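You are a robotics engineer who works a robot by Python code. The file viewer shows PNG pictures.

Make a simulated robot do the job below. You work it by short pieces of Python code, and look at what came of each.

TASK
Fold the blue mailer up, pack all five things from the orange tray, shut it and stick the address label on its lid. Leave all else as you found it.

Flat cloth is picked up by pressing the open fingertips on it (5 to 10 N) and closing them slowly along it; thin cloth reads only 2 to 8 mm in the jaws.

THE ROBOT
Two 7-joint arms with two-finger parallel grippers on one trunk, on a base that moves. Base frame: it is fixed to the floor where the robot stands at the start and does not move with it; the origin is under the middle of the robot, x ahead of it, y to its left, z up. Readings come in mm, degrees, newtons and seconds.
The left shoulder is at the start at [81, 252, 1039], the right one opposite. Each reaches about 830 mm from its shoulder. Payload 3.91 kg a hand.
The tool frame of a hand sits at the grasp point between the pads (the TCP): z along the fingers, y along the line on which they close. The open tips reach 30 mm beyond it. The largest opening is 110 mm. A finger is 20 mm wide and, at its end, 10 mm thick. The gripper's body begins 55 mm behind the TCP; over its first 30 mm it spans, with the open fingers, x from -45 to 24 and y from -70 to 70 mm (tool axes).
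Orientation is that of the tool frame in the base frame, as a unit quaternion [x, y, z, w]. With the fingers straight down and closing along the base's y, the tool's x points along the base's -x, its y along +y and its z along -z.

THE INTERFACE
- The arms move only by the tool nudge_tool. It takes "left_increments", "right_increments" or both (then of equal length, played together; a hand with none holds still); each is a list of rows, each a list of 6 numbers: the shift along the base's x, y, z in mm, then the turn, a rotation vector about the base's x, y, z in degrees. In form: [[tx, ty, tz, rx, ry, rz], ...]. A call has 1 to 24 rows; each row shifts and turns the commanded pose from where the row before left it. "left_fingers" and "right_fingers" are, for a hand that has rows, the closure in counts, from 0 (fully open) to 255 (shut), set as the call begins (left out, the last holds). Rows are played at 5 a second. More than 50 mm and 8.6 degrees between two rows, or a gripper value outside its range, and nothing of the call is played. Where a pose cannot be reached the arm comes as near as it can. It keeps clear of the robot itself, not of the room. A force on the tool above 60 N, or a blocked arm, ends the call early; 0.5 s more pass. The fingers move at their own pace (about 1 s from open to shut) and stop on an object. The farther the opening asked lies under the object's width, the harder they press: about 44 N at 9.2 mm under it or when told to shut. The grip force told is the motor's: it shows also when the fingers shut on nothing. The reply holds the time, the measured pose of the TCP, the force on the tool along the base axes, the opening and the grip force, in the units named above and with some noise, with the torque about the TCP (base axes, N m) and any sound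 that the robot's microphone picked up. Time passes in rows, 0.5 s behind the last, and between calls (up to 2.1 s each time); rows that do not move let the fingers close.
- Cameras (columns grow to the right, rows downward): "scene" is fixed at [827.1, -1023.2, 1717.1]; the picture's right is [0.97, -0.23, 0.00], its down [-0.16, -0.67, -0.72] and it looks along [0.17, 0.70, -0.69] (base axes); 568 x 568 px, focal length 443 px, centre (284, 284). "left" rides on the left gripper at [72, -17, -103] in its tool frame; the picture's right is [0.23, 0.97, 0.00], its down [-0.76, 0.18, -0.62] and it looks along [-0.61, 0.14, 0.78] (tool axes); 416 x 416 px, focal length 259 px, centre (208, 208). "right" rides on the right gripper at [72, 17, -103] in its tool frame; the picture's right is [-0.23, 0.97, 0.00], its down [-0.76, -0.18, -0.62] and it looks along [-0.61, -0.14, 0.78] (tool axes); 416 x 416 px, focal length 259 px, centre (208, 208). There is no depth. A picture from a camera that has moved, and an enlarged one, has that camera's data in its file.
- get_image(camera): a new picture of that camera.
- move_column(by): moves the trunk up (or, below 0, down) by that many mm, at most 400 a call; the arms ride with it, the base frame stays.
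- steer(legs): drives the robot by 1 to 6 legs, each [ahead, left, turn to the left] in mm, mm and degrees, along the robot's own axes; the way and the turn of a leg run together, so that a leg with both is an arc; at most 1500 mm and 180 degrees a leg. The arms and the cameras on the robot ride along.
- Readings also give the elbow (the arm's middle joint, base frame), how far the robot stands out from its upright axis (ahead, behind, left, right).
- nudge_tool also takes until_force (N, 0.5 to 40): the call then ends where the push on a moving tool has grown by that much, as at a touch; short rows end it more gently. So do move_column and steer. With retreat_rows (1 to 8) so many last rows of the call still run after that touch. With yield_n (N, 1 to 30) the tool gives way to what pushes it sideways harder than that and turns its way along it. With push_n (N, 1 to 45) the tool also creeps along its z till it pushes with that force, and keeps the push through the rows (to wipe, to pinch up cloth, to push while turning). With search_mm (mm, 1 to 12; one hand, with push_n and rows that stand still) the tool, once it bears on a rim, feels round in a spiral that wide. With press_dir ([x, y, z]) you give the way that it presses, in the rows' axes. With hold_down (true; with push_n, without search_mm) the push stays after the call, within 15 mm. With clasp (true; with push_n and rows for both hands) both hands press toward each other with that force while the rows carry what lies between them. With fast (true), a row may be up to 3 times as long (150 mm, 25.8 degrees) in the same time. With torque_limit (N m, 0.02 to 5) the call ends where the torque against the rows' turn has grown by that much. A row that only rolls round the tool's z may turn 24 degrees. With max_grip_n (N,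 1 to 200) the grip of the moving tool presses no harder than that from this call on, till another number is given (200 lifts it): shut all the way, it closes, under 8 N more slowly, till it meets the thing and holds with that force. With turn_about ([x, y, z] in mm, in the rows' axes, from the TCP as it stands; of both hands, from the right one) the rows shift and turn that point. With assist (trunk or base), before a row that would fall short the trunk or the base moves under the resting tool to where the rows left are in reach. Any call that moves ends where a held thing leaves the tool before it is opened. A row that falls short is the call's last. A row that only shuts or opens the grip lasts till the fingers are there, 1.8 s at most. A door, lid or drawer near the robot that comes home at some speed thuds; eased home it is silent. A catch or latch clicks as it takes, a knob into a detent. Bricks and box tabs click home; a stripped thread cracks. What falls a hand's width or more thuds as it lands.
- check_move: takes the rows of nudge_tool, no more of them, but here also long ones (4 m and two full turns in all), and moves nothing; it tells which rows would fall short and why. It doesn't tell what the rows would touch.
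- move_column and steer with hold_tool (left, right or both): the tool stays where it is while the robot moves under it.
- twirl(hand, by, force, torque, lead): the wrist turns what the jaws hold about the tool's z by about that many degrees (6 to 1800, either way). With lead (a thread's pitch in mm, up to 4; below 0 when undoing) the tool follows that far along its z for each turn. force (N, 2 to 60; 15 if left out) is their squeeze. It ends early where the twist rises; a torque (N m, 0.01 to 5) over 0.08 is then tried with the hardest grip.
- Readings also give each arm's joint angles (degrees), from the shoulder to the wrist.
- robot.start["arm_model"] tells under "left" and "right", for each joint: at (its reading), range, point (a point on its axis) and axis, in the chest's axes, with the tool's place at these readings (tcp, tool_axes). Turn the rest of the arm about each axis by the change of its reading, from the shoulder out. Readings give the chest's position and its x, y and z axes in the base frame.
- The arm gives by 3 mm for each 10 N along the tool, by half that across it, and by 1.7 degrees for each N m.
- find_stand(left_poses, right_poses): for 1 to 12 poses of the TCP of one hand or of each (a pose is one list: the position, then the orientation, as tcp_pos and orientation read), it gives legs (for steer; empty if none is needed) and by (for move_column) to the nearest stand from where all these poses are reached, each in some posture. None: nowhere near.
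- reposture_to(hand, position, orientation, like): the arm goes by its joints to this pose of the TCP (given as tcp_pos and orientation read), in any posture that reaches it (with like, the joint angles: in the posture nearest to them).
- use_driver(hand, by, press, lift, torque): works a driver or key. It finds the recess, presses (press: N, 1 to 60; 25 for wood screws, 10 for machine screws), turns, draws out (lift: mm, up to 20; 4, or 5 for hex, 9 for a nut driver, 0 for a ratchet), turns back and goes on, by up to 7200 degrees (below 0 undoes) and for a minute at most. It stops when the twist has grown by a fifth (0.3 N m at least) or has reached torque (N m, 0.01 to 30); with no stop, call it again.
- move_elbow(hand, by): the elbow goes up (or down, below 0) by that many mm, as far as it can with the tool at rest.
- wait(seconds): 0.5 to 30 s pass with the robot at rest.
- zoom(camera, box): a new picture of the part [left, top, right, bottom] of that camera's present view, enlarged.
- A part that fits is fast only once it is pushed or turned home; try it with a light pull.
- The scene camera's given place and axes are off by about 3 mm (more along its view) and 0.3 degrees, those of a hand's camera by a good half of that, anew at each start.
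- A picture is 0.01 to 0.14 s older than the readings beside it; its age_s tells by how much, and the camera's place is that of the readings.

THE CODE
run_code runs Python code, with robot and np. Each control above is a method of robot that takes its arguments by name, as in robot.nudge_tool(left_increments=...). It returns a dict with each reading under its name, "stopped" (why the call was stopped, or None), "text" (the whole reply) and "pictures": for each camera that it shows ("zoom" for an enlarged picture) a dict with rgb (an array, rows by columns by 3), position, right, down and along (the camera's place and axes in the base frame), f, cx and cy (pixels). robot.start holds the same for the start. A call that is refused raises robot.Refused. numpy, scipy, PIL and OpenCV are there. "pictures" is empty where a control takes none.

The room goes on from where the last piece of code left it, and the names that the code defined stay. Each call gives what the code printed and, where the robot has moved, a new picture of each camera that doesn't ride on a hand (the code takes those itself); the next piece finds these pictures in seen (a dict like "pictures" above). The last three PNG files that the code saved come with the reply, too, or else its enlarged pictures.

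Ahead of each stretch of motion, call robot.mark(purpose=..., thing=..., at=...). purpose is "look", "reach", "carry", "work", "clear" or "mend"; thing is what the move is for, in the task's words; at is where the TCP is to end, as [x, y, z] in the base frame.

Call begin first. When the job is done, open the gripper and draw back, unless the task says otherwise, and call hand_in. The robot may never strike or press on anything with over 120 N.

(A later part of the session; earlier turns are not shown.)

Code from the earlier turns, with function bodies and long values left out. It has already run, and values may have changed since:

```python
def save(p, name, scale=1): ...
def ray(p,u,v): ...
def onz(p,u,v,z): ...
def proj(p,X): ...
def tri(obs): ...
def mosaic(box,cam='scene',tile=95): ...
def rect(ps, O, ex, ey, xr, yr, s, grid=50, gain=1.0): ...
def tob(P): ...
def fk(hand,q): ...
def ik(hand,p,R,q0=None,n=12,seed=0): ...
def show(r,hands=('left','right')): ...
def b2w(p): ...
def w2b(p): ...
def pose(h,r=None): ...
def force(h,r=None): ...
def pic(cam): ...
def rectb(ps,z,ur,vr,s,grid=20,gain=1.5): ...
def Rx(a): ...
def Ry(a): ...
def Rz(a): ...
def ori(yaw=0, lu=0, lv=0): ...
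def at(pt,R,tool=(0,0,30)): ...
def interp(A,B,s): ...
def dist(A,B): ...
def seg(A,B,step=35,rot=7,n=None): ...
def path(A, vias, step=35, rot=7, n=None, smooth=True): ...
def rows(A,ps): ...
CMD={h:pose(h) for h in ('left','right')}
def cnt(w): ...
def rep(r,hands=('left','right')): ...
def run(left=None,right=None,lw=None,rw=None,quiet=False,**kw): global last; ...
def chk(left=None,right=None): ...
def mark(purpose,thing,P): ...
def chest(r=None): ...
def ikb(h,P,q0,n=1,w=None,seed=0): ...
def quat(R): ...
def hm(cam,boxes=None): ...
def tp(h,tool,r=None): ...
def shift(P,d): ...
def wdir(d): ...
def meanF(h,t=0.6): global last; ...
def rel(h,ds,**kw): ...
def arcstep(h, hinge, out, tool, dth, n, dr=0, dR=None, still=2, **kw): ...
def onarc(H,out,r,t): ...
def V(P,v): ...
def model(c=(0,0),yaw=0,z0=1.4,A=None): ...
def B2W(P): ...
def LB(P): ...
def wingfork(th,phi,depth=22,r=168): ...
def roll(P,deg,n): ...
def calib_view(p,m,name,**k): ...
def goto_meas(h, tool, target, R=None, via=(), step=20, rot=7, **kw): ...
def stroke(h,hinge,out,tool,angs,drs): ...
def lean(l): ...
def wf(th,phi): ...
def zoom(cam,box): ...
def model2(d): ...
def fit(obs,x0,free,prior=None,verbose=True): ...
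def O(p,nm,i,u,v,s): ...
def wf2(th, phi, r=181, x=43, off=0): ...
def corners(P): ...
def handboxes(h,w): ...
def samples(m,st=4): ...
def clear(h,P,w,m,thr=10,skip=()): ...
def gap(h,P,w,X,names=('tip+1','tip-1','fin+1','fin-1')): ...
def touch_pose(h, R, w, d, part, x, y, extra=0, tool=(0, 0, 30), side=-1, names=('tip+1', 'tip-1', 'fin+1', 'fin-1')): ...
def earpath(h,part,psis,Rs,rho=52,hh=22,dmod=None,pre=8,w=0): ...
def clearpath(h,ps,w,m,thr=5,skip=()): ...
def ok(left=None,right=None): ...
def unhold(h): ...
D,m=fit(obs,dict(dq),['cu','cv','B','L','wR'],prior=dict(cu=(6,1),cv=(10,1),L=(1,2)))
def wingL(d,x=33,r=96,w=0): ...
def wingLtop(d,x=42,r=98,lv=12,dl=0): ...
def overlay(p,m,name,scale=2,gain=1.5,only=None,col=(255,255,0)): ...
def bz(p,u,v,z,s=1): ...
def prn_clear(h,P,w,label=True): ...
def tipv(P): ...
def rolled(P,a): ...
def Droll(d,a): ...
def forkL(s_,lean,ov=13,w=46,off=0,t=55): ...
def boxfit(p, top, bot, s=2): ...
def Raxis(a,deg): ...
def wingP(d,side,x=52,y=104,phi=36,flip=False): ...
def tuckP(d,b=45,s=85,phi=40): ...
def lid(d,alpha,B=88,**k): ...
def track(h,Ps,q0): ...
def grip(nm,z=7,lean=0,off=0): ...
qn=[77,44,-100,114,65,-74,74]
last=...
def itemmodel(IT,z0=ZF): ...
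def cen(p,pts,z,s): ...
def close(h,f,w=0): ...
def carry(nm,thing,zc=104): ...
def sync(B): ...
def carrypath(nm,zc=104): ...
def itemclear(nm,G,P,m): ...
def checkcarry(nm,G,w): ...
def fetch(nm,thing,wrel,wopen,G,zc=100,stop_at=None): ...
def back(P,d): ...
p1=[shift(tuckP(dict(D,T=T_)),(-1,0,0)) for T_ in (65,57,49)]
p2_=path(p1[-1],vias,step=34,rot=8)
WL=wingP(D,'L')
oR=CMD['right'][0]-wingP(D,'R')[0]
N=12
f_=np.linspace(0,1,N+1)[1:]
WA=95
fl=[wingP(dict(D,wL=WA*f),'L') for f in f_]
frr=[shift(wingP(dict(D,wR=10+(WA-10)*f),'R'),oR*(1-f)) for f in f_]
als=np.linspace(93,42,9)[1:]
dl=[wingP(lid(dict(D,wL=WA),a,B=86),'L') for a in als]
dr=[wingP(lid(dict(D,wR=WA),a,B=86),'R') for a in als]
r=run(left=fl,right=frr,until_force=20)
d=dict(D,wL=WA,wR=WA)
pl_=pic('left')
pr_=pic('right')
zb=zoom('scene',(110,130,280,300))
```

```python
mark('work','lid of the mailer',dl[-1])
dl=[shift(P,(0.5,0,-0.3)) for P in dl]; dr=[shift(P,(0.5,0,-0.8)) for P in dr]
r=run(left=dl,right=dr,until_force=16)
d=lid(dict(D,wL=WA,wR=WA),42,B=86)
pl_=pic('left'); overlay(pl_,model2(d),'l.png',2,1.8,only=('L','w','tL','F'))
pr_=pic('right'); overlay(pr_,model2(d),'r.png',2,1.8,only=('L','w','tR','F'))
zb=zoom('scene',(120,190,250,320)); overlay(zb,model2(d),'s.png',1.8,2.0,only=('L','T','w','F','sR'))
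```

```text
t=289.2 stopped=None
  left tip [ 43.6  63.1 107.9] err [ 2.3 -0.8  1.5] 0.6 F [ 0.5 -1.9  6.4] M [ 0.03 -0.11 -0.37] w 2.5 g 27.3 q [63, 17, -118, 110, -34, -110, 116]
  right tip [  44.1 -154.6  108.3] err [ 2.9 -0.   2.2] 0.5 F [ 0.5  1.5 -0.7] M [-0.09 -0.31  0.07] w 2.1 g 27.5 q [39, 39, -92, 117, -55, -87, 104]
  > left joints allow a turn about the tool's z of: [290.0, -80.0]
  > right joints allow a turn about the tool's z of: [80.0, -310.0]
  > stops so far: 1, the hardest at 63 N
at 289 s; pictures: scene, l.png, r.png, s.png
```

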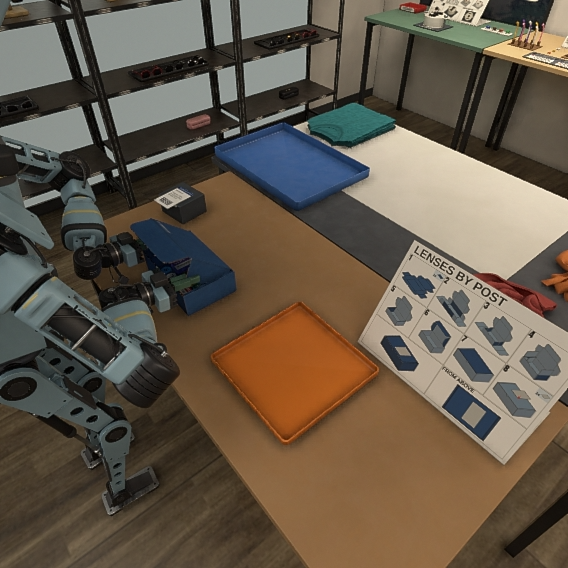

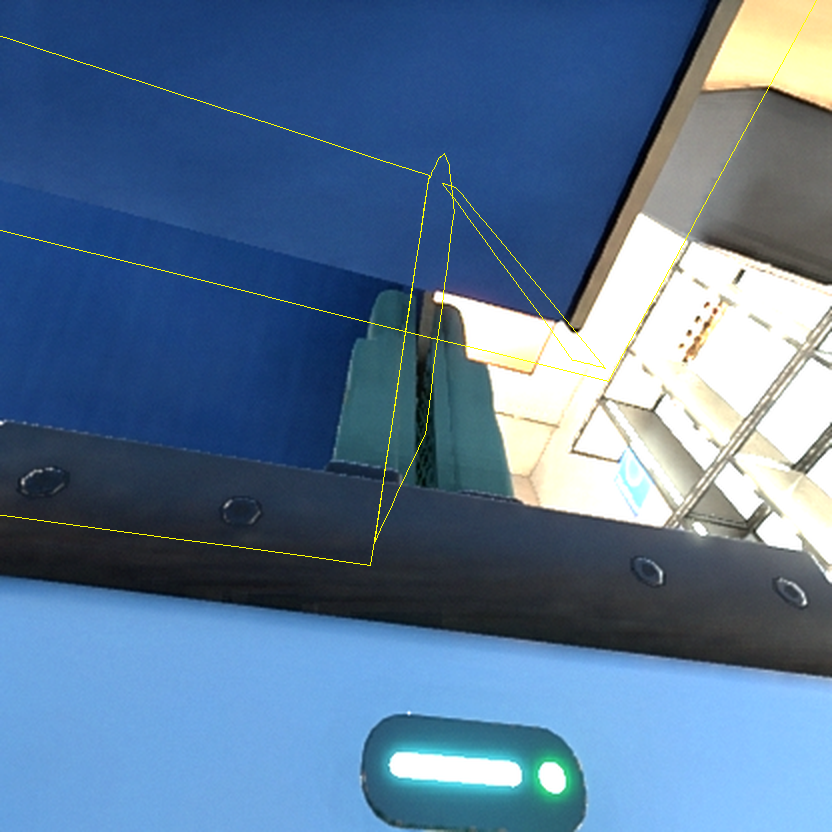

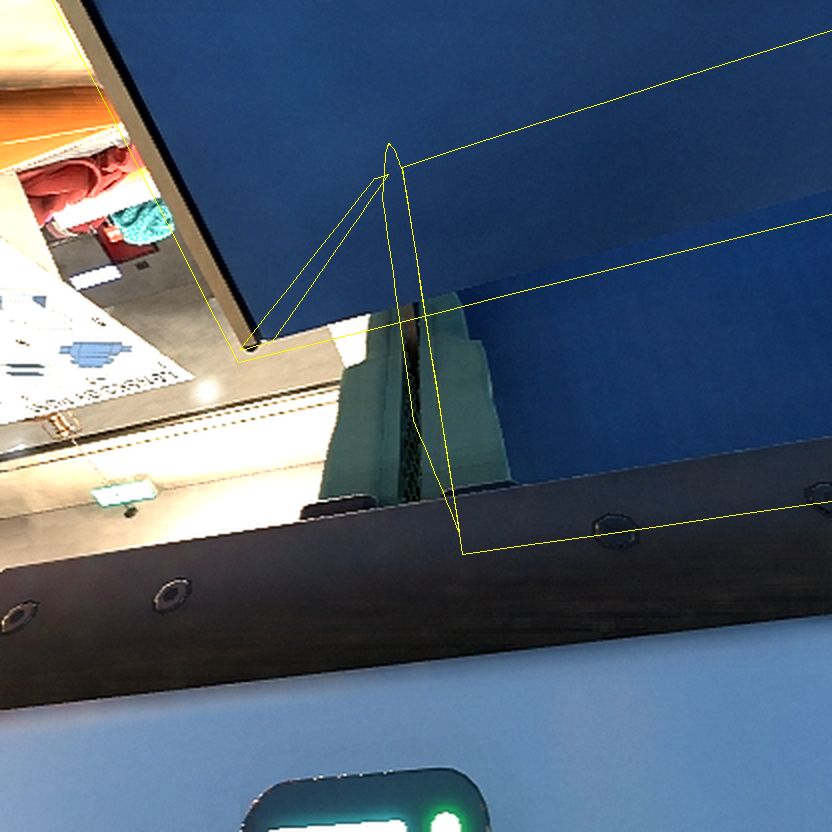

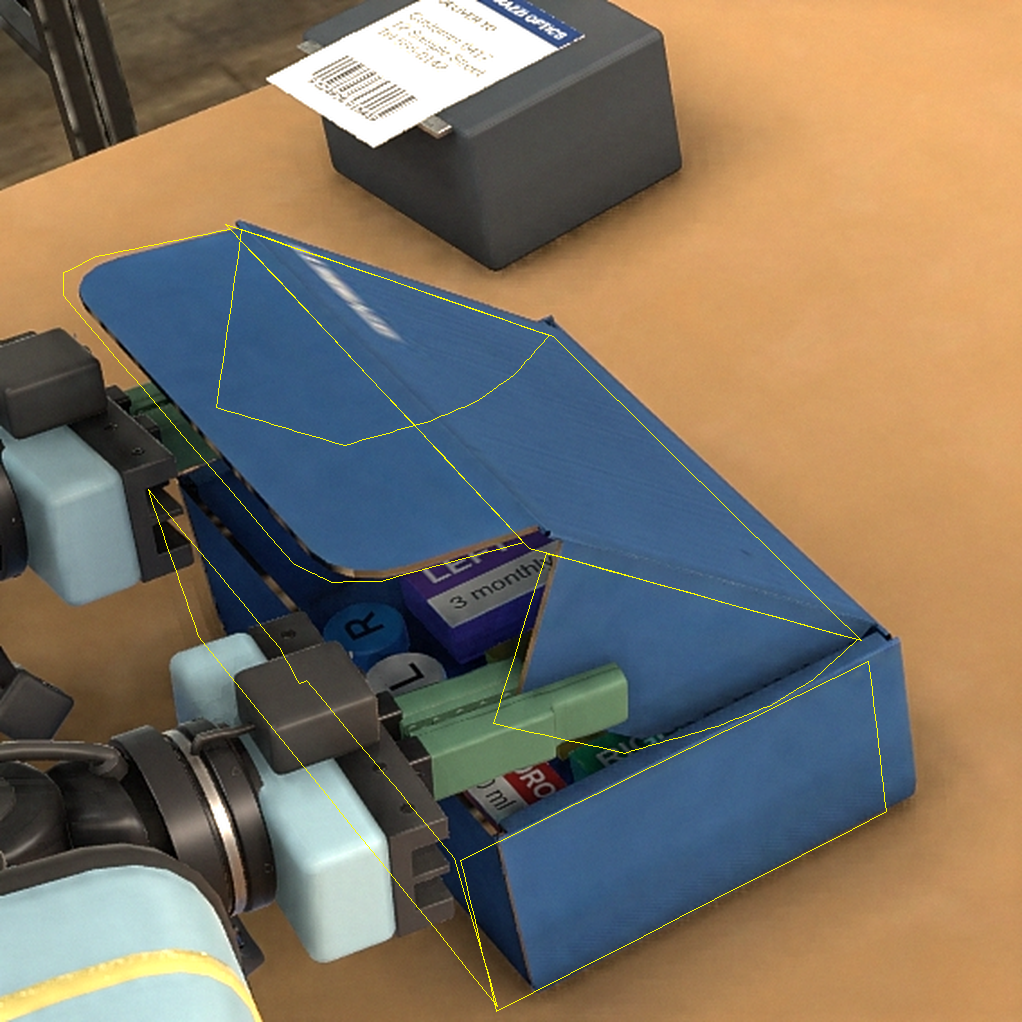

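```python
m=model2(d)
for k in ('sR','L','T','F'): print(k,m[k][0].round().tolist())
zc=zoom('scene',(165,245,245,325)); overlay(zc,{},'a.png',2,2.0)
```

```text
sR [[-28.0, -170.0, 1.0], [-28.0, -170.0, 77.0], [134.0, -170.0, 77.0], [134.0, -170.0, 1.0]]
L [[138.0, -158.0, 77.0], [22.0, -158.0, 182.0], [22.0, 67.0, 182.0], [138.0, 67.0, 77.0]]
T [[22.0, -154.0, 182.0], [-27.0, -154.0, 191.0], [-41.0, -148.0, 194.0], [-47.0, -134.0, 195.0], [-47.0, 44.0, 195.0], [-41.0, 58.0, 194.0], [-27.0, 64.0, 191.0], [22.0, 64.0, 182.0]]
F [[-26.0, 76.0, 1.0], [-29.0, 76.0, 77.0], [-29.0, -34.0, 77.0], [-29.0, -46.0, 67.0], [-29.0, -56.0, 77.0], [-29.0, -168.0, 77.0], [-26.0, -168.0, 1.0]]
at 289 s; pictures: a.png
```

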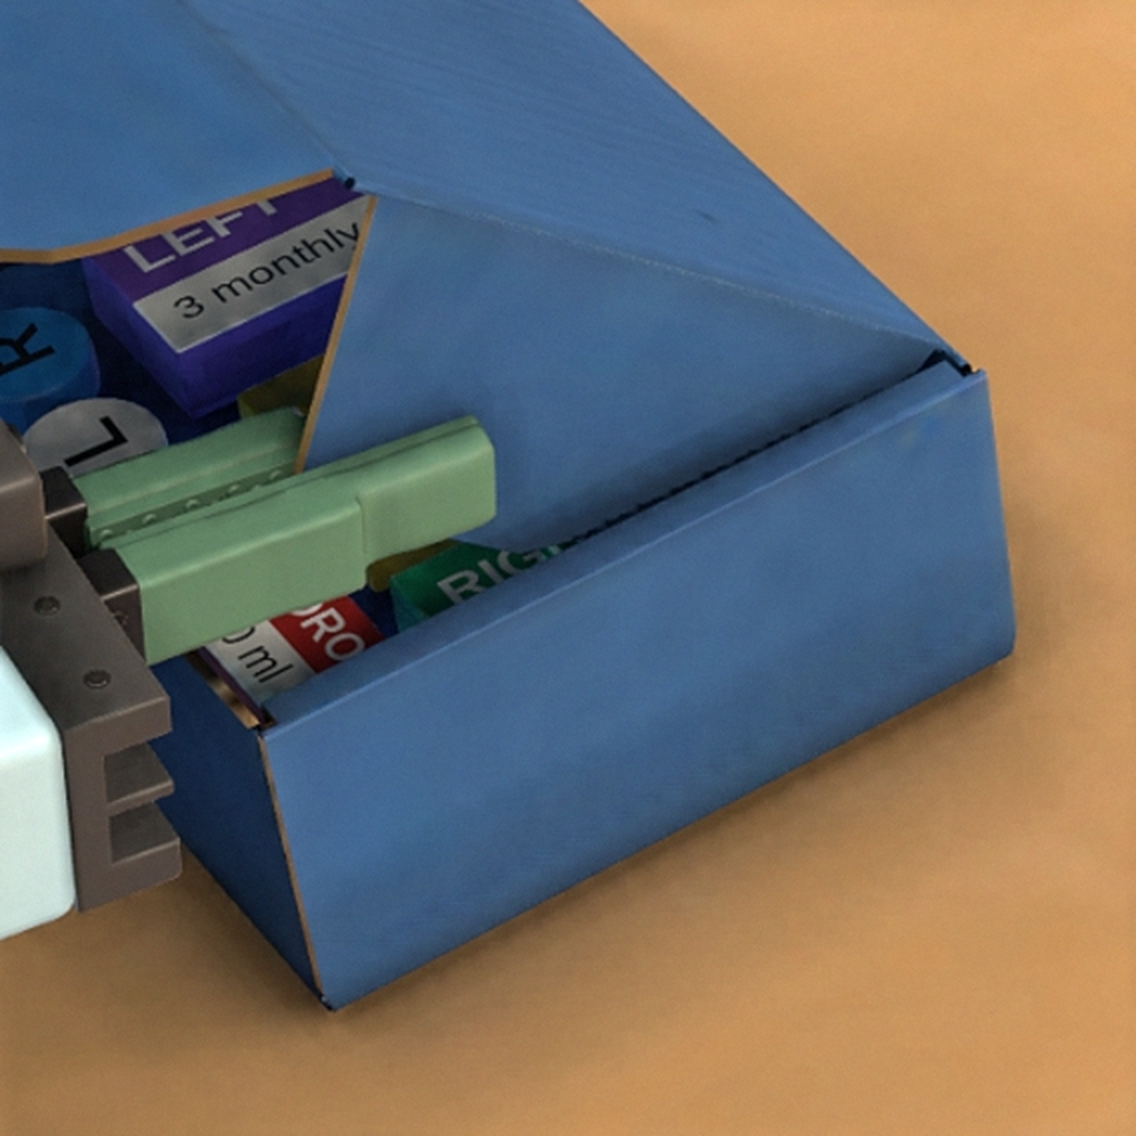

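```python
obs=[O(zc,'sR',0,330,1006,2),O(zc,'sR',1,261,734,2),O(zc,'sR',2,987,372,2),O(zc,'sR',3,1015,650,2),O(zc,'L',1,348,182,2),O(zc,'L',0,945,350,2),O(zb,'L',2,238,224,1.8),O(zb,'B',2,550,319,1.8),O(zc,'T',1,50,257,2)]
dF,m=fit(obs,dict(d,cu=65,B=91,L=46),['cu','cv','yaw','B','L','T'],prior={'B':(91,1)})
overlay(zb,m,'s.png',1.8,2.0,only=('L','T','w','F','sR','B'))
def forkP(d,v,b=40,lean=None,w=56):
    m=model2(d); fr=m['T'][1]; al=180-d['B']-d['L']
    p=fr[0]+b*fr[1]-1.4*fr[3]; p=p+fr[2]*(v-p[1])/fr[2][1]
    R=Rz(d['yaw'])@ori(-90,lean if lean is not None else al-45,0)
    sg=-np.sign(R[0,1])   # the finger nearer to the robot
    return at(p,R,tool=(0,sg*w/2,30))
def blockP(d,v,z=22,lean=12,gap_=0.5):
    R=Rz(d['yaw'])@ori(180,lean,0); c=np.array([d['cu'],d['cv'],0])+Rz(d['yaw'])@np.array([79.5+1.4+gap_+z*0.03,v-d['cv'],z])
    return at(c,R,tool=(-10.5,0,30))
qL=last['left_joint angles']; qR=last['right_joint angles']
for v in (-70,-85):
    Bk=blockP(dF,v); print(tipv(Bk).round(),track('right',[grip('LEFT',100),at((150,-260,150),ori(90)),Bk],qn),clear('right',Bk,90,model2(dict(dF,B=85,L=180-85-45)),thr=15))
```

```text
{'cu': 67.0, 'cv': -43.0, 'yaw': 0.4, 'B': 91.7, 'L': 47.1, 'T': 30.5} res [1.  0.2 0.3 0.5 1.7 0.7 0.9 0.6 2.7]
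[160. -69.  20.] ['e0 m38(q6)', 'e0 m33(q6)', 'e0 m23(q2)'] [(-0.3, 'tip+1', 'B'), (-0.3, 'tip-1', 'B'), (2.2, 'fin+1', 'B'), (2.2, 'fin-1', 'B'), (5.1, 'fin+1', 'L'), (5.1, 'fin-1', 'L')]
[160. -84.  20.] ['e0 m38(q6)', 'e0 m33(q6)', 'e0 m26(q2)'] [(-0.3, 'tip+1', 'B'), (-0.3, 'tip-1', 'B'), (2.2, 'fin+1', 'B'), (2.2, 'fin-1', 'B'), (5.1, 'fin+1', 'L'), (5.1, 'fin-1', 'L')]
at 289 s; pictures: s.png
```

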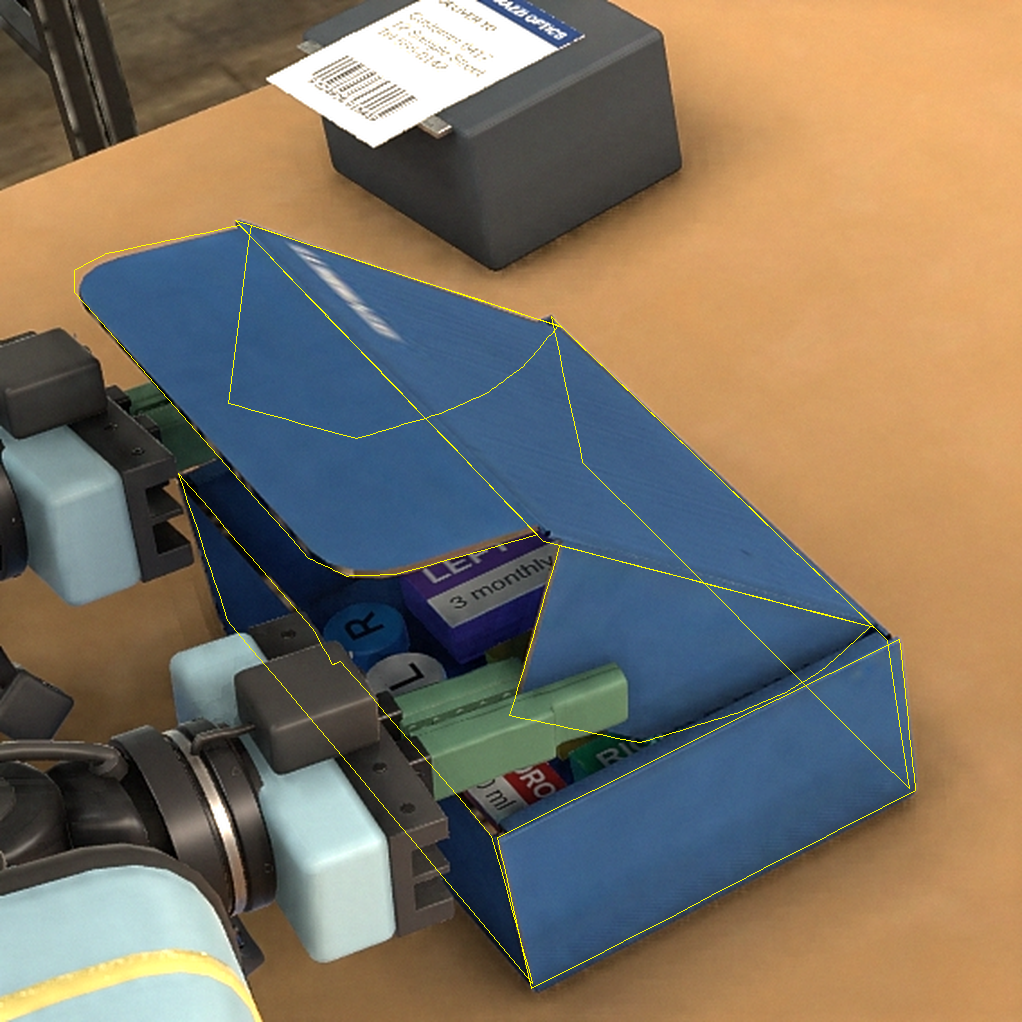

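```python
D.update(cu=65.5,cv=-44.5,yaw=0.3,B=91.5,L=180-91.5-41.5,T=31,wL=92,wR=94,F=89)
VF=-38
F0=forkP(D,VF,b=42,lean=-8); F0=shift(F0,(0,0,5)); print(tipv(F0).round(),clear('left',F0,56,model2(D),thr=12))
A=CMD['left']
o1=[shift(A,(0,0.5,0)),back(shift(A,(0,1.5,0)),10),back(shift(A,(0,2,0)),30),back(shift(A,(0,3,2)),56)]
vias=[at((-32,100,135),interp(A,F0,0.16)[1]),at((-40,95,205),interp(A,F0,0.5)[1]),shift(F0,(-4,25,30)),F0]
pl=path(o1[-1],vias,step=38,rot=8.2); m=model2(D)
def handpts(h,P,w):
    X=[]
    for b in handboxes(h,w).values():
        g=np.mgrid[b[0][0]:b[0][1]:6j,b[1][0]:b[1][1]:8j,b[2][0]:b[2][1]:6j].reshape(3,-1).T; X.append(P[0]+g@P[1].T)
    return np.concatenate(X)
XR=handpts('right',pose('right'),3)
for P in o1: print('o',tipv(P).round(),clear('left',P,16,m,thr=12,skip=('wL',)))
for P in pl: print(tipv(P).round(),P[1][:,2].round(2),clear('left',P,56,m,thr=14),round(gap('left',P,56,XR,names=list(handboxes('left',56)))))
print(ok(left=o1+pl))
```

```text
[ 13. -38. 199.] [(1.7, 'tip-1', 'T')]
o [ 41.  64. 106.] []
o [ 31.  65. 107.] []
o [ 11.  64. 110.] []
o [-14.  64. 114.] []
[-21.  79. 123.] [ 0.98 -0.02 -0.17] [] 89
[-29.  94. 132.] [ 0.97 -0.08 -0.25] [] 112
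[-33.  99. 143.] [ 0.94 -0.14 -0.32] [] 124
[-34.  98. 157.] [ 0.9  -0.19 -0.4 ] [] 132
[-35.  96. 171.] [ 0.85 -0.22 -0.47] [] 139
[-37.  96. 184.] [ 0.8  -0.25 -0.55] [] 141
[-39.  95. 198.] [ 0.73 -0.26 -0.63] [] 145
[-37.  87. 206.] [ 0.67 -0.27 -0.7 ] [] 142
[-30.  72. 209.] [ 0.59 -0.26 -0.76] [(9.8, 'tip-1', 'T')] 131
[-24.  57. 211.] [ 0.52 -0.24 -0.82] [(6.5, 'tip-1', 'T')] 121
[-17.  43. 214.] [ 0.44 -0.21 -0.87] [(6.1, 'tip-1', 'T')] 112
[-11.  28. 217.] [ 0.36 -0.17 -0.92] [(9.3, 'tip-1', 'T')] 105
[ -4.  14. 221.] [ 0.29 -0.12 -0.95] [(14.0, 'tip-1', 'T')] 100
[  2.   1. 225.] [ 0.21 -0.07 -0.98] [] 96
[  8. -14. 224.] [ 0.14  0.   -0.99] [] 91
[ 13. -38. 199.] [ 0.14  0.   -0.99] [(1.7, 'tip-1', 'T')] 57
left hand would fall short: row 9, 10, 11, 12 (row 9: joint 4 at its end (1 is at the shoulder); short by 8.0 mm and 3.0 degrees; another posture of the arm reaches the last pose; with assist the robot looks for a place from which the rows are in reach)
False
at 289 s; pictures: scene
```

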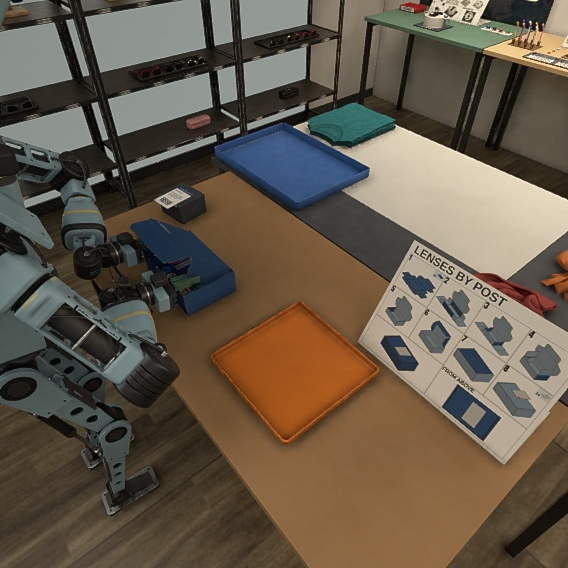

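```python
o1=[shift(A,(0,0.5,0)),back(shift(A,(0,1.5,0)),10),back(shift(A,(0,2,0)),28),back(shift(A,(0,3,2)),50)]
vias=[at((-2,112,130),interp(A,F0,0.14)[1]),at((45,122,195),interp(A,F0,0.48)[1]),at((45,60,228),interp(A,F0,0.75)[1]),shift(F0,(6,14,24)),F0]
pl=path(o1[-1],vias,step=38,rot=8.2)
fine=[Q for a,b in zip([o1[-1]]+pl[:-1],pl) for Q in seg(a,b,8,3)]
for P in fine[:10]:
    c=clear('left',P,16,m,thr=8)
    if c: print('a',tipv(P).round(),c)
for P in fine[6:]:
    c=clear('left',P,56,m,thr=8)
    if c: print(tipv(P).round(),c)
print([tipv(P).round().tolist() for P in pl]); print(ok(left=o1+pl))
```

```text
[ 14. -34. 203.] [(6.0, 'tip-1', 'T')]
[ 13. -38. 199.] [(1.7, 'tip-1', 'T')]
[[-5.0, 88.0, 122.0], [-1.0, 109.0, 131.0], [8.0, 113.0, 143.0], [18.0, 115.0, 157.0], [28.0, 117.0, 170.0], [37.0, 120.0, 183.0], [44.0, 118.0, 196.0], [45.0, 103.0, 204.0], [45.0, 87.0, 213.0], [45.0, 71.0, 221.0], [43.0, 54.0, 227.0], [36.0, 30.0, 226.0], [28.0, 7.0, 224.0], [21.0, -16.0, 222.0], [13.0, -38.0, 199.0]]
True
at 289 s; pictures: scene
```

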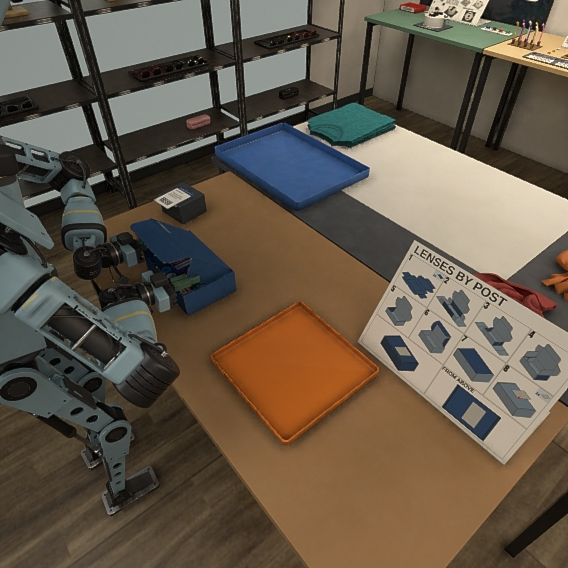

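```python
mark('reach','tuck flap of the lid',F0)
r=run(left=o1+pl[:2],lw=16); rep(r,('right',))
pl_=pic('left'); overlay(pl_,model2(dict(D,wL=88)),'l.png',2,1.8,only=('L','w','tL','F'))
zb=zoom('scene',(120,190,250,320)); overlay(zb,model2(D),'s.png',1.8,2.0,only=('L','T','w','F','sR'))
```

```text
t=292.0 stopped=None
  left tip [  0.  109.7 129. ] err [ 1.   0.4 -1.7] 1.0 F [-0.9 -0.1  0.3] M [ 0.02 -0.01  0.05] w 16.4 g 0.2 q [55, 36, -109, 130, -41, -98, 93]
  > left joints allow a turn about the tool's z of: [290.0, -110.0]
  > stops so far: 1, the hardest at 63 N
t=292.0 stopped=None
  right tip [  41.3 -155.1  106.9] err [ 0.1 -0.4  1.3] 0.6 F [-0.7  0.9  0. ] M [-0.04  0.15  0.05] w 2.1 g 26.6 q [39, 39, -92, 118, -54, -87, 104]
  > left joints allow a turn about the tool's z of: [290.0, -110.0]
  > stops so far: 1, the hardest at 63 N
at 292 s; pictures: scene, l.png, s.png
```

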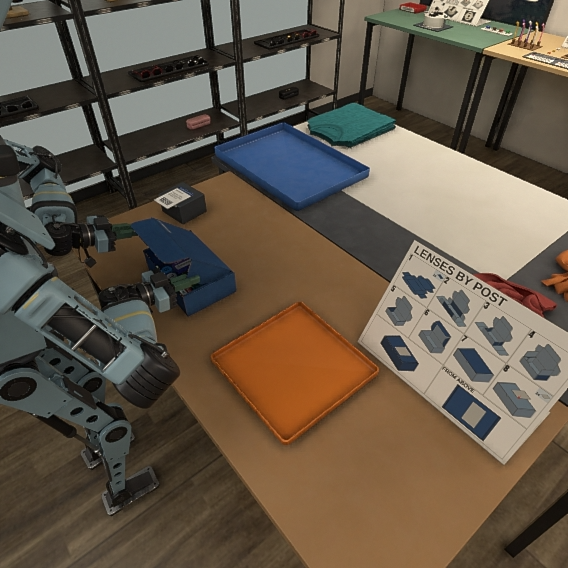

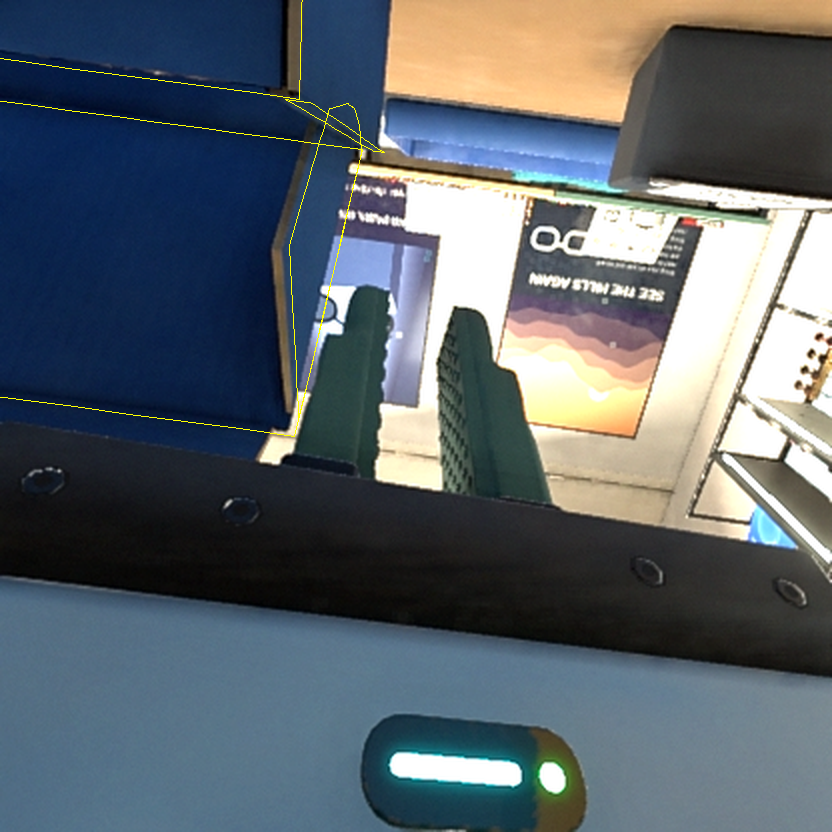

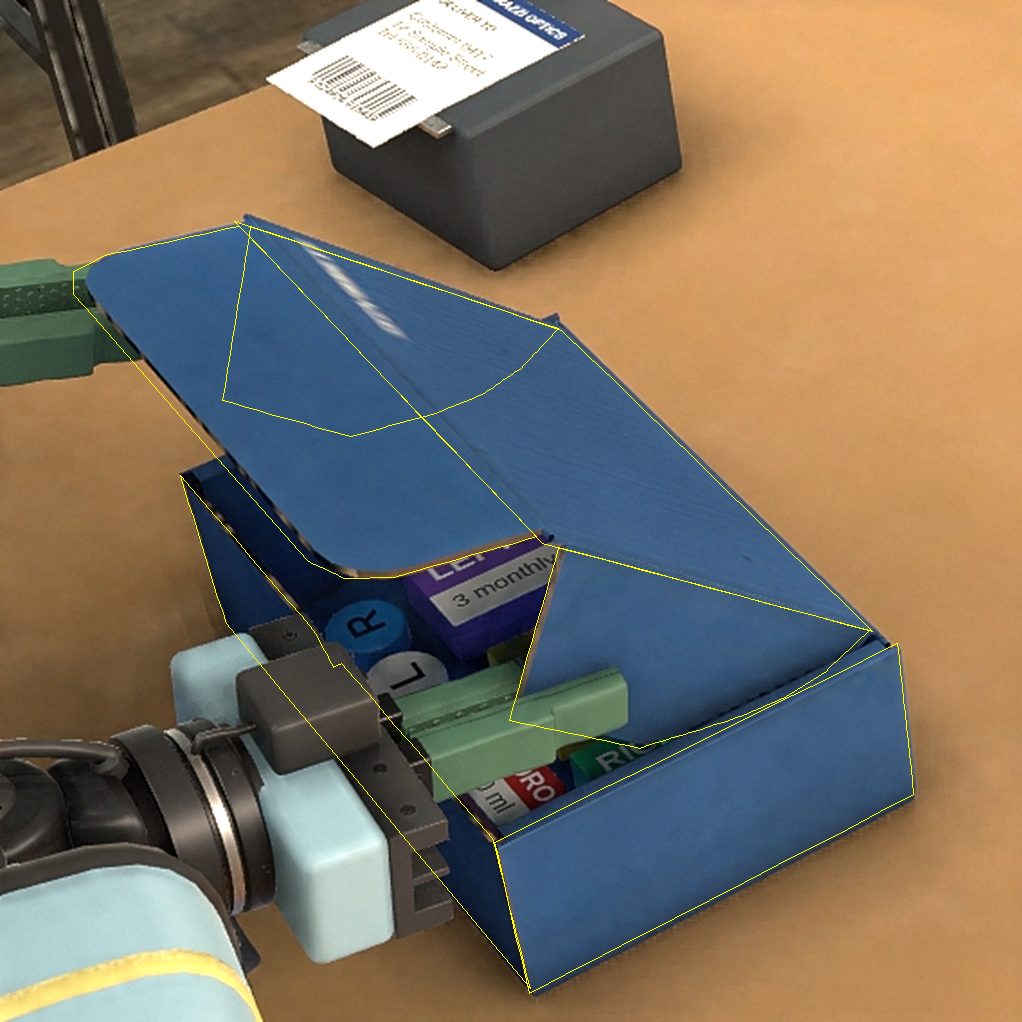

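```python
F0b=shift(F0,(1,0,-2))
r=run(left=pl[2:-1]+[shift(F0,(2,5,8)),F0b],lw=56); rep(r,('right',))
pl_=pic('left'); overlay(pl_,model2(dict(D,wL=88)),'l.png',2,1.6,only=('L','T','F'))
zb=zoom('scene',(120,190,250,320)); overlay(zb,model2(D),'s.png',1.8,2.0,only=('L','T','w','F','sR'))
```

```text
t=295.2 stopped=None
  left tip [ 16.5 -37.  194.7] err [ 2.2  0.5 -2.1] 1.1 F [-1.1  0.6  0.1] M [0.04 0.04 0.03] w 56.1 g 0.1 q [103, 7, -101, 103, 82, -81, 8]
  > left joints allow a turn about the tool's z of: [180.0, -170.0]
  > stops so far: 1, the hardest at 63 N
t=295.2 stopped=None
  right tip [  41.4 -155.1  107.5] err [ 0.2 -0.4  1.5] 0.3 F [ 0.2 -0.6 -0.2] M [-0.02  0.11  0.03] w 2.1 g 26.9 q [39, 39, -92, 118, -55, -87, 104]
  > left joints allow a turn about the tool's z of: [180.0, -170.0]
  > stops so far: 1, the hardest at 63 N
at 295 s; pictures: scene, l.png, s.png
```

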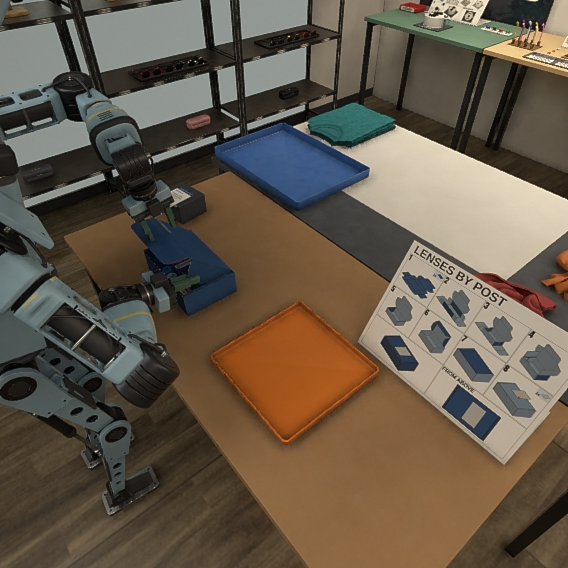

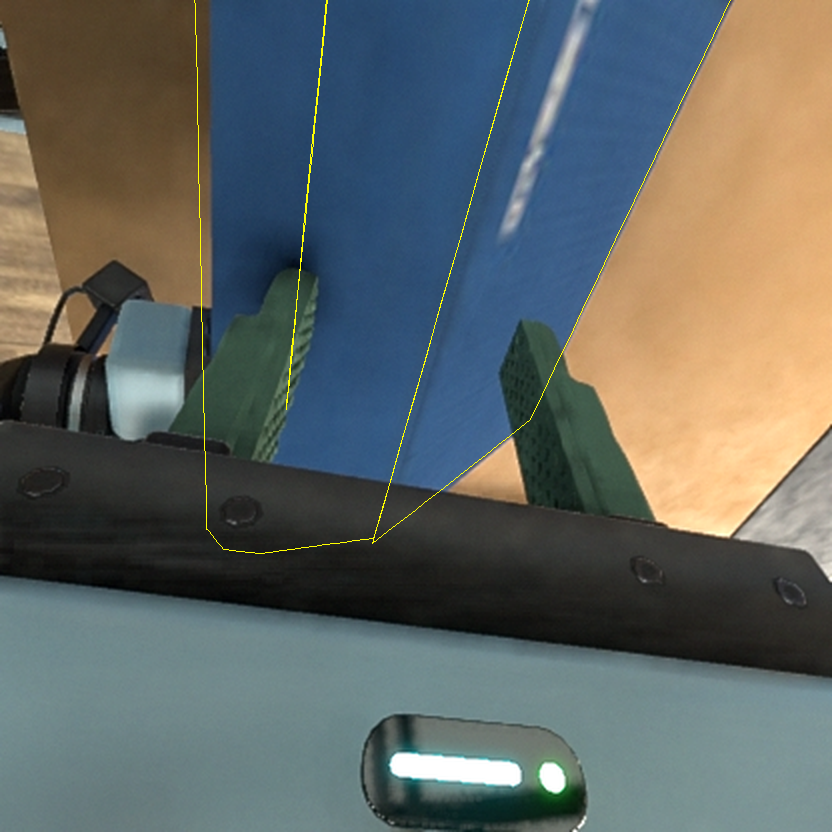

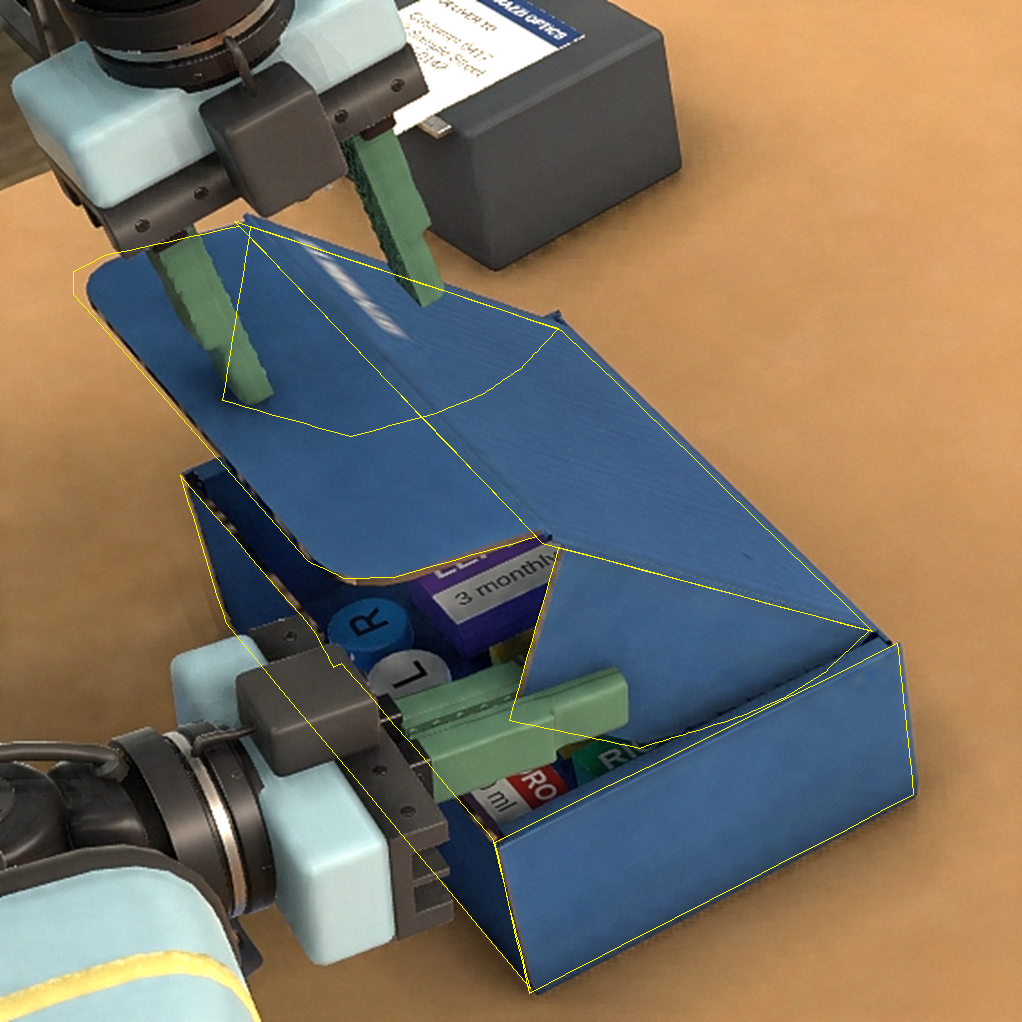

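```python
D.update(T=35,cu=66.5,yaw=-0.3)
A=CMD['right']; Bk=blockP(D,-66)
o1=[shift(A,(0,-0.5,0)),back(shift(A,(0,-1.5,0)),10),back(shift(A,(0,-2,0)),28),back(shift(A,(0,-3,2)),50)]
vias=[at((2,-203,128),Rz(12)@ori(8,-72,0)),at((70,-232,150),ori(70,-30,-22)),at((160,-195,135),ori(132,2,-10)),at((186,-95,75),ori(172,11,0)),shift(Bk,(12,0,4))]
pr=path(o1[-1],vias,step=42,rot=8.4); m=model2(dict(D,B=87,L=180-87-44))
fine=[Q for a,b in zip([o1[-1]]+pr[:-1],pr) for Q in seg(a,b,8,3)]
XL=handpts('left',pose('left'),56)
for i,P in enumerate(fine):
    c=clear('right',P,16 if i<10 else 90,m,thr=9); g=gap('right',P,90,XL,names=list(handboxes('right',90)))
    if c or g<40: print(i,tipv(P).round(),c,round(g))
print(len(pr),[tipv(P).round().tolist() for P in pr]); print(ok(right=o1+pr))
```

```text
25 [[-5.0, -171.0, 118.0], [-1.0, -187.0, 123.0], [3.0, -201.0, 128.0], [13.0, -207.0, 131.0], [24.0, -210.0, 135.0], [35.0, -214.0, 138.0], [45.0, -219.0, 141.0], [55.0, -224.0, 145.0], [65.0, -229.0, 148.0], [75.0, -229.0, 149.0], [85.0, -224.0, 147.0], [95.0, -219.0, 145.0], [105.0, -215.0, 144.0], [115.0, -211.0, 142.0], [124.0, -207.0, 140.0], [135.0, -203.0, 139.0], [145.0, -200.0, 137.0], [155.0, -196.0, 136.0], [162.0, -185.0, 129.0], [167.0, -165.0, 117.0], [172.0, -145.0, 105.0], [178.0, -126.0, 93.0], [183.0, -106.0, 82.0], [181.0, -85.0, 58.0], [171.0, -66.0, 24.0]]
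True
at 295 s; pictures: scene
```

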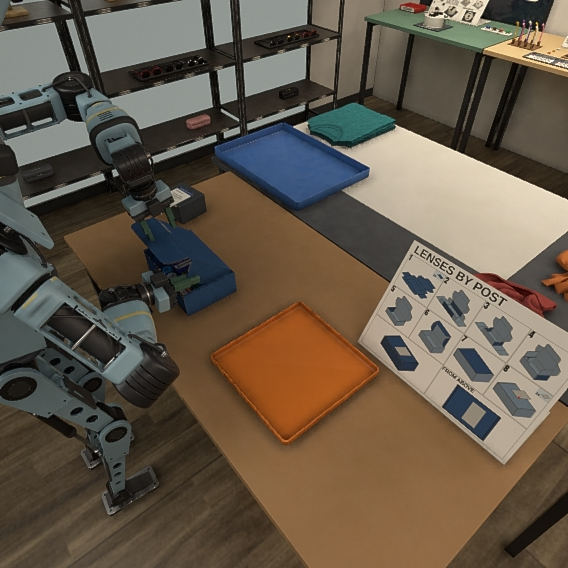

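```python
mark('reach','back wall of the mailer',Bk)
r=run(right=o1+pr[:3],rw=16,quiet=True)
zb=zoom('scene',(120,190,250,320)); overlay(zb,model2(D),'s0.png',1.5,2.0,only=('L','T','w','F','sR'))
if not r['stopped']:
    r=run(right=pr[3:-1]+[interp(pr[-2],pr[-1],0.65),pr[-1]],rw=90); rep(r,('left',))
pr_=pic('right'); overlay(pr_,model2(D),'r.png',2,1.8,only=('L','B','floor'))
zb=zoom('scene',(120,190,250,320)); overlay(zb,model2(D),'s.png',1.8,2.0,only=('L','T','w','F','sR'))
```

```text
t=302.4 stopped=None
  right tip [169.7 -66.3  23.5] err [-1.   0.2 -0.4] 0.2 F [-0.2  0.3 -0.8] M [-0.01  0.    0.  ] w 90.4 g 0.0 q [82, -4, -108, 27, 104, -78, -149]
  > right joints allow a turn about the tool's z of: [320.0, -20.0]
  > stops so far: 1, the hardest at 63 N
t=302.4 stopped=None
  left tip [ 16.5 -37.1 194.7] err [ 2.1  0.6 -2.1] 1.1 F [0.4 0.  1. ] M [-0.    0.02  0.02] w 56.1 g 0.1 q [103, 8, -101, 103, 82, -81, 8]
  > right joints allow a turn about the tool's z of: [320.0, -20.0]
  > stops so far: 1, the hardest at 63 N
at 302 s; pictures: scene, s0.png, r.png, s.png
```

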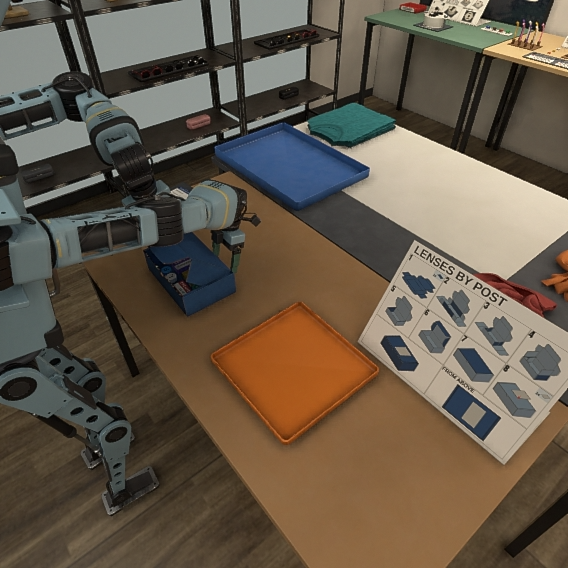

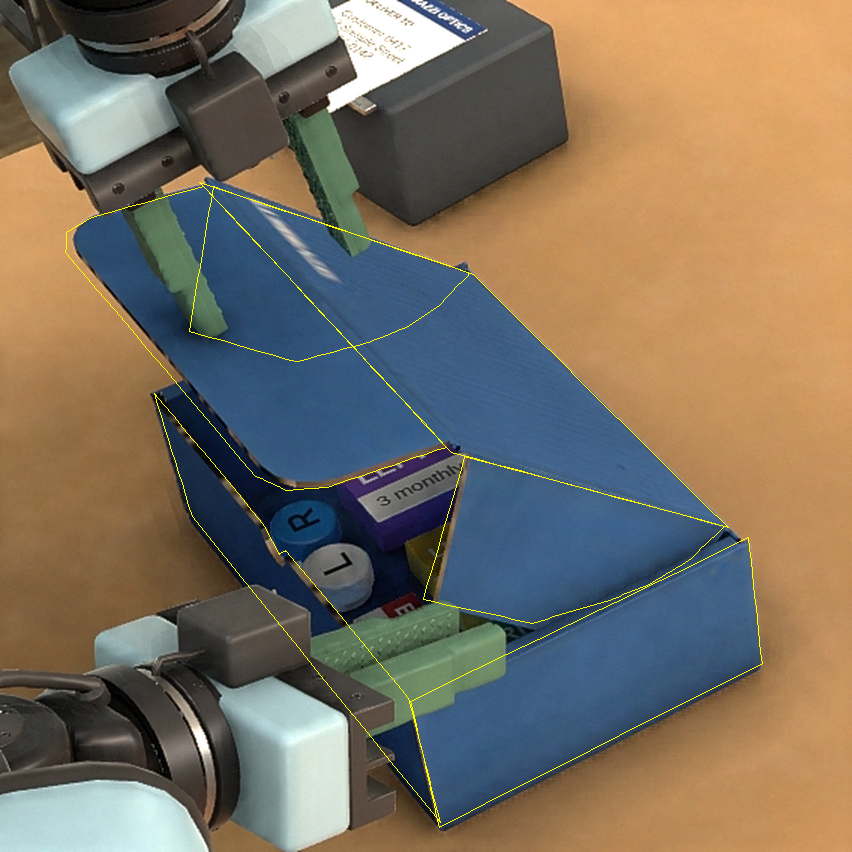

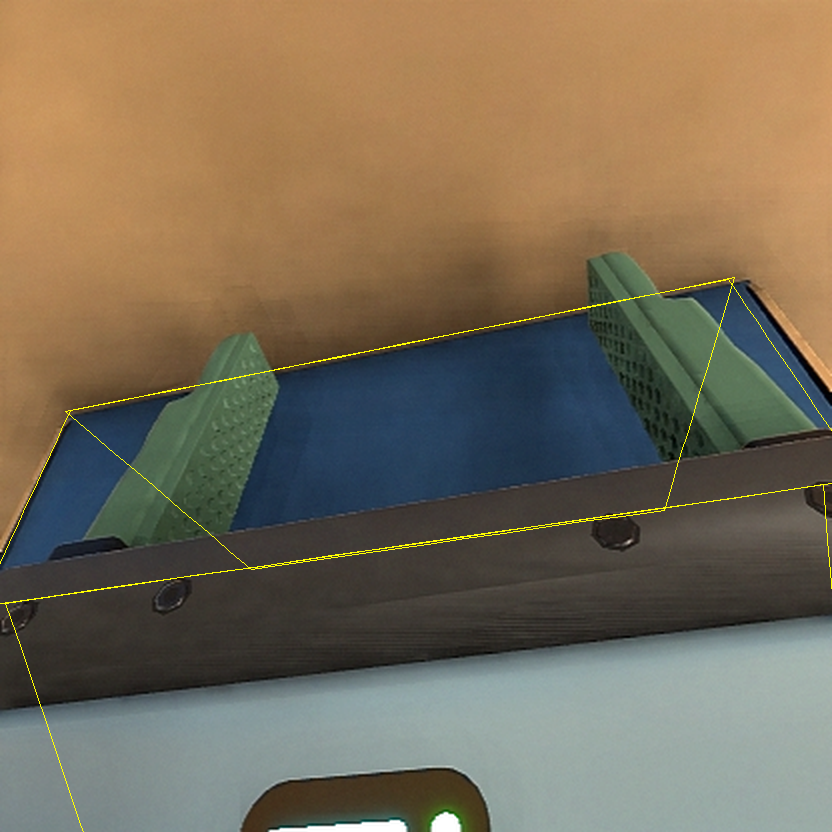

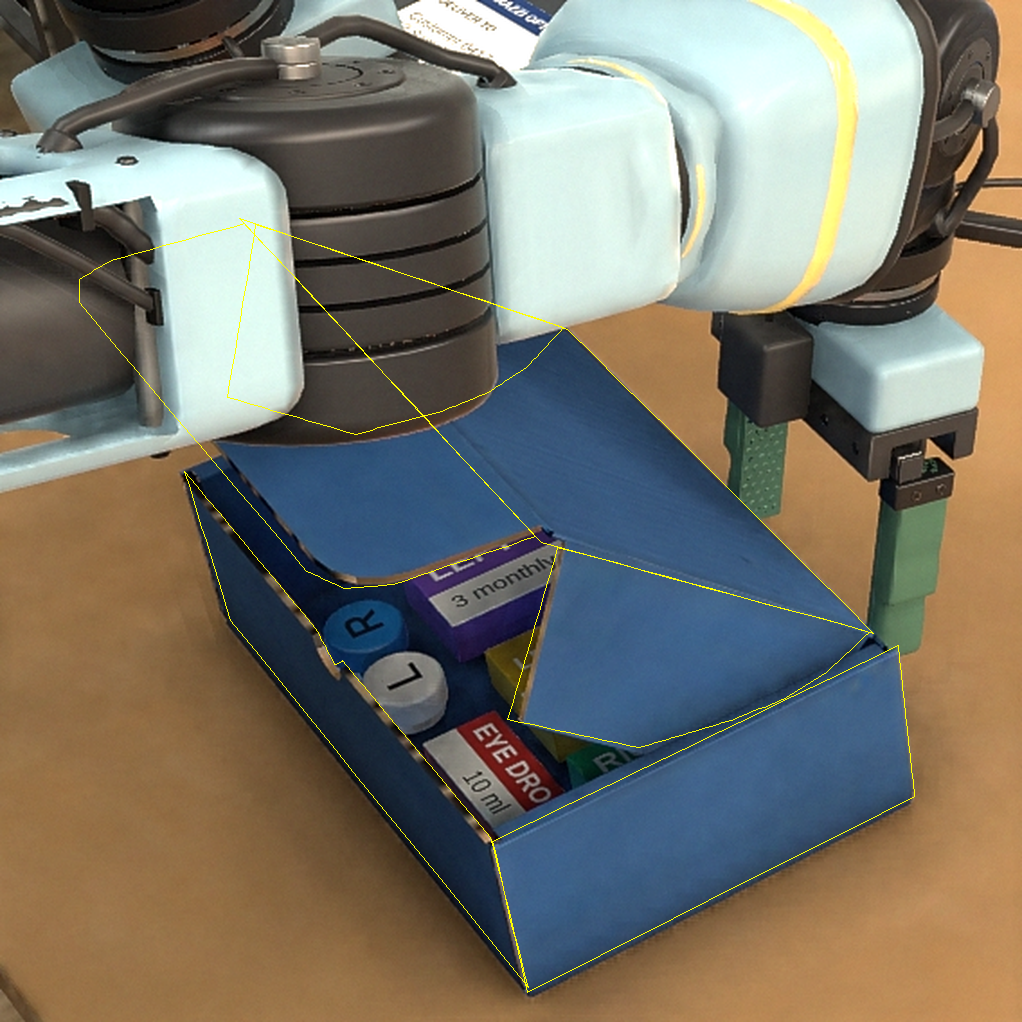

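```python
print('elbows',w2b(np.array(last['right_elbow'])).round(),w2b(np.array(last['left_elbow'])).round())
D.update(cu=66,yaw=0.0,cv=-44)
Bk=shift(blockP(D,-66),(0,0,0)); print(tipv(Bk).round(1))
sched=[(43,36,91.5,-8),(42.3,45,91.5,-8),(41.3,56,91.5,-8),(40,68,91,-8),(38.5,80,89.5,-8),(37,90,88,-9),(35,98,87,-10),(33,102,87,-12),(31,104,87,-14)]
ph1=[]
for i,(al,T_,B_,le) in enumerate(sched):
    d=dict(D,B=B_,L=180-B_-al,T=T_); P=forkP(d,VF,b=42-2*i/8,lean=le)
    if T_<55: P=shift(P,(0,0,10*np.tan(np.radians(max(0,al-T_-le)))*0.8))
    ph1.append(P); print(al,T_,tipv(P).round(),clear('left',P,52.5,model2(d),thr=6))
print(ok(left=ph1,right=[Bk]))
```

```text
elbows [ -39. -200.  351.] [-19. 263. 472.]
[158.3 -66.   19.8]
43 36 [ 16. -38. 196.] [(-0.5, 'tip-1', 'T')]
42.3 45 [ 14. -38. 186.] [(-0.1, 'tip-1', 'T')]
41.3 56 [ 14. -38. 175.] [(0.3, 'tip-1', 'T')]
40 68 [ 15. -38. 163.] [(0.5, 'tip-1', 'T'), (2.6, 'tip+1', 'L')]
38.5 80 [ 20. -38. 152.] [(0.3, 'tip-1', 'T'), (0.4, 'tip+1', 'L')]
37 90 [ 26. -38. 144.] [(-0.7, 'tip+1', 'L'), (0.2, 'tip-1', 'T')]
35 98 [ 30. -38. 136.] [(-1.8, 'tip+1', 'L'), (0.1, 'tip-1', 'T')]
33 102 [ 30. -38. 131.] [(-0.5, 'tip+1', 'L'), (0.0, 'tip-1', 'T')]
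31 104 [ 30. -38. 127.] [(-0.9, 'tip+1', 'L'), (0.0, 'tip-1', 'T')]
True
at 302 s; pictures: scene
```

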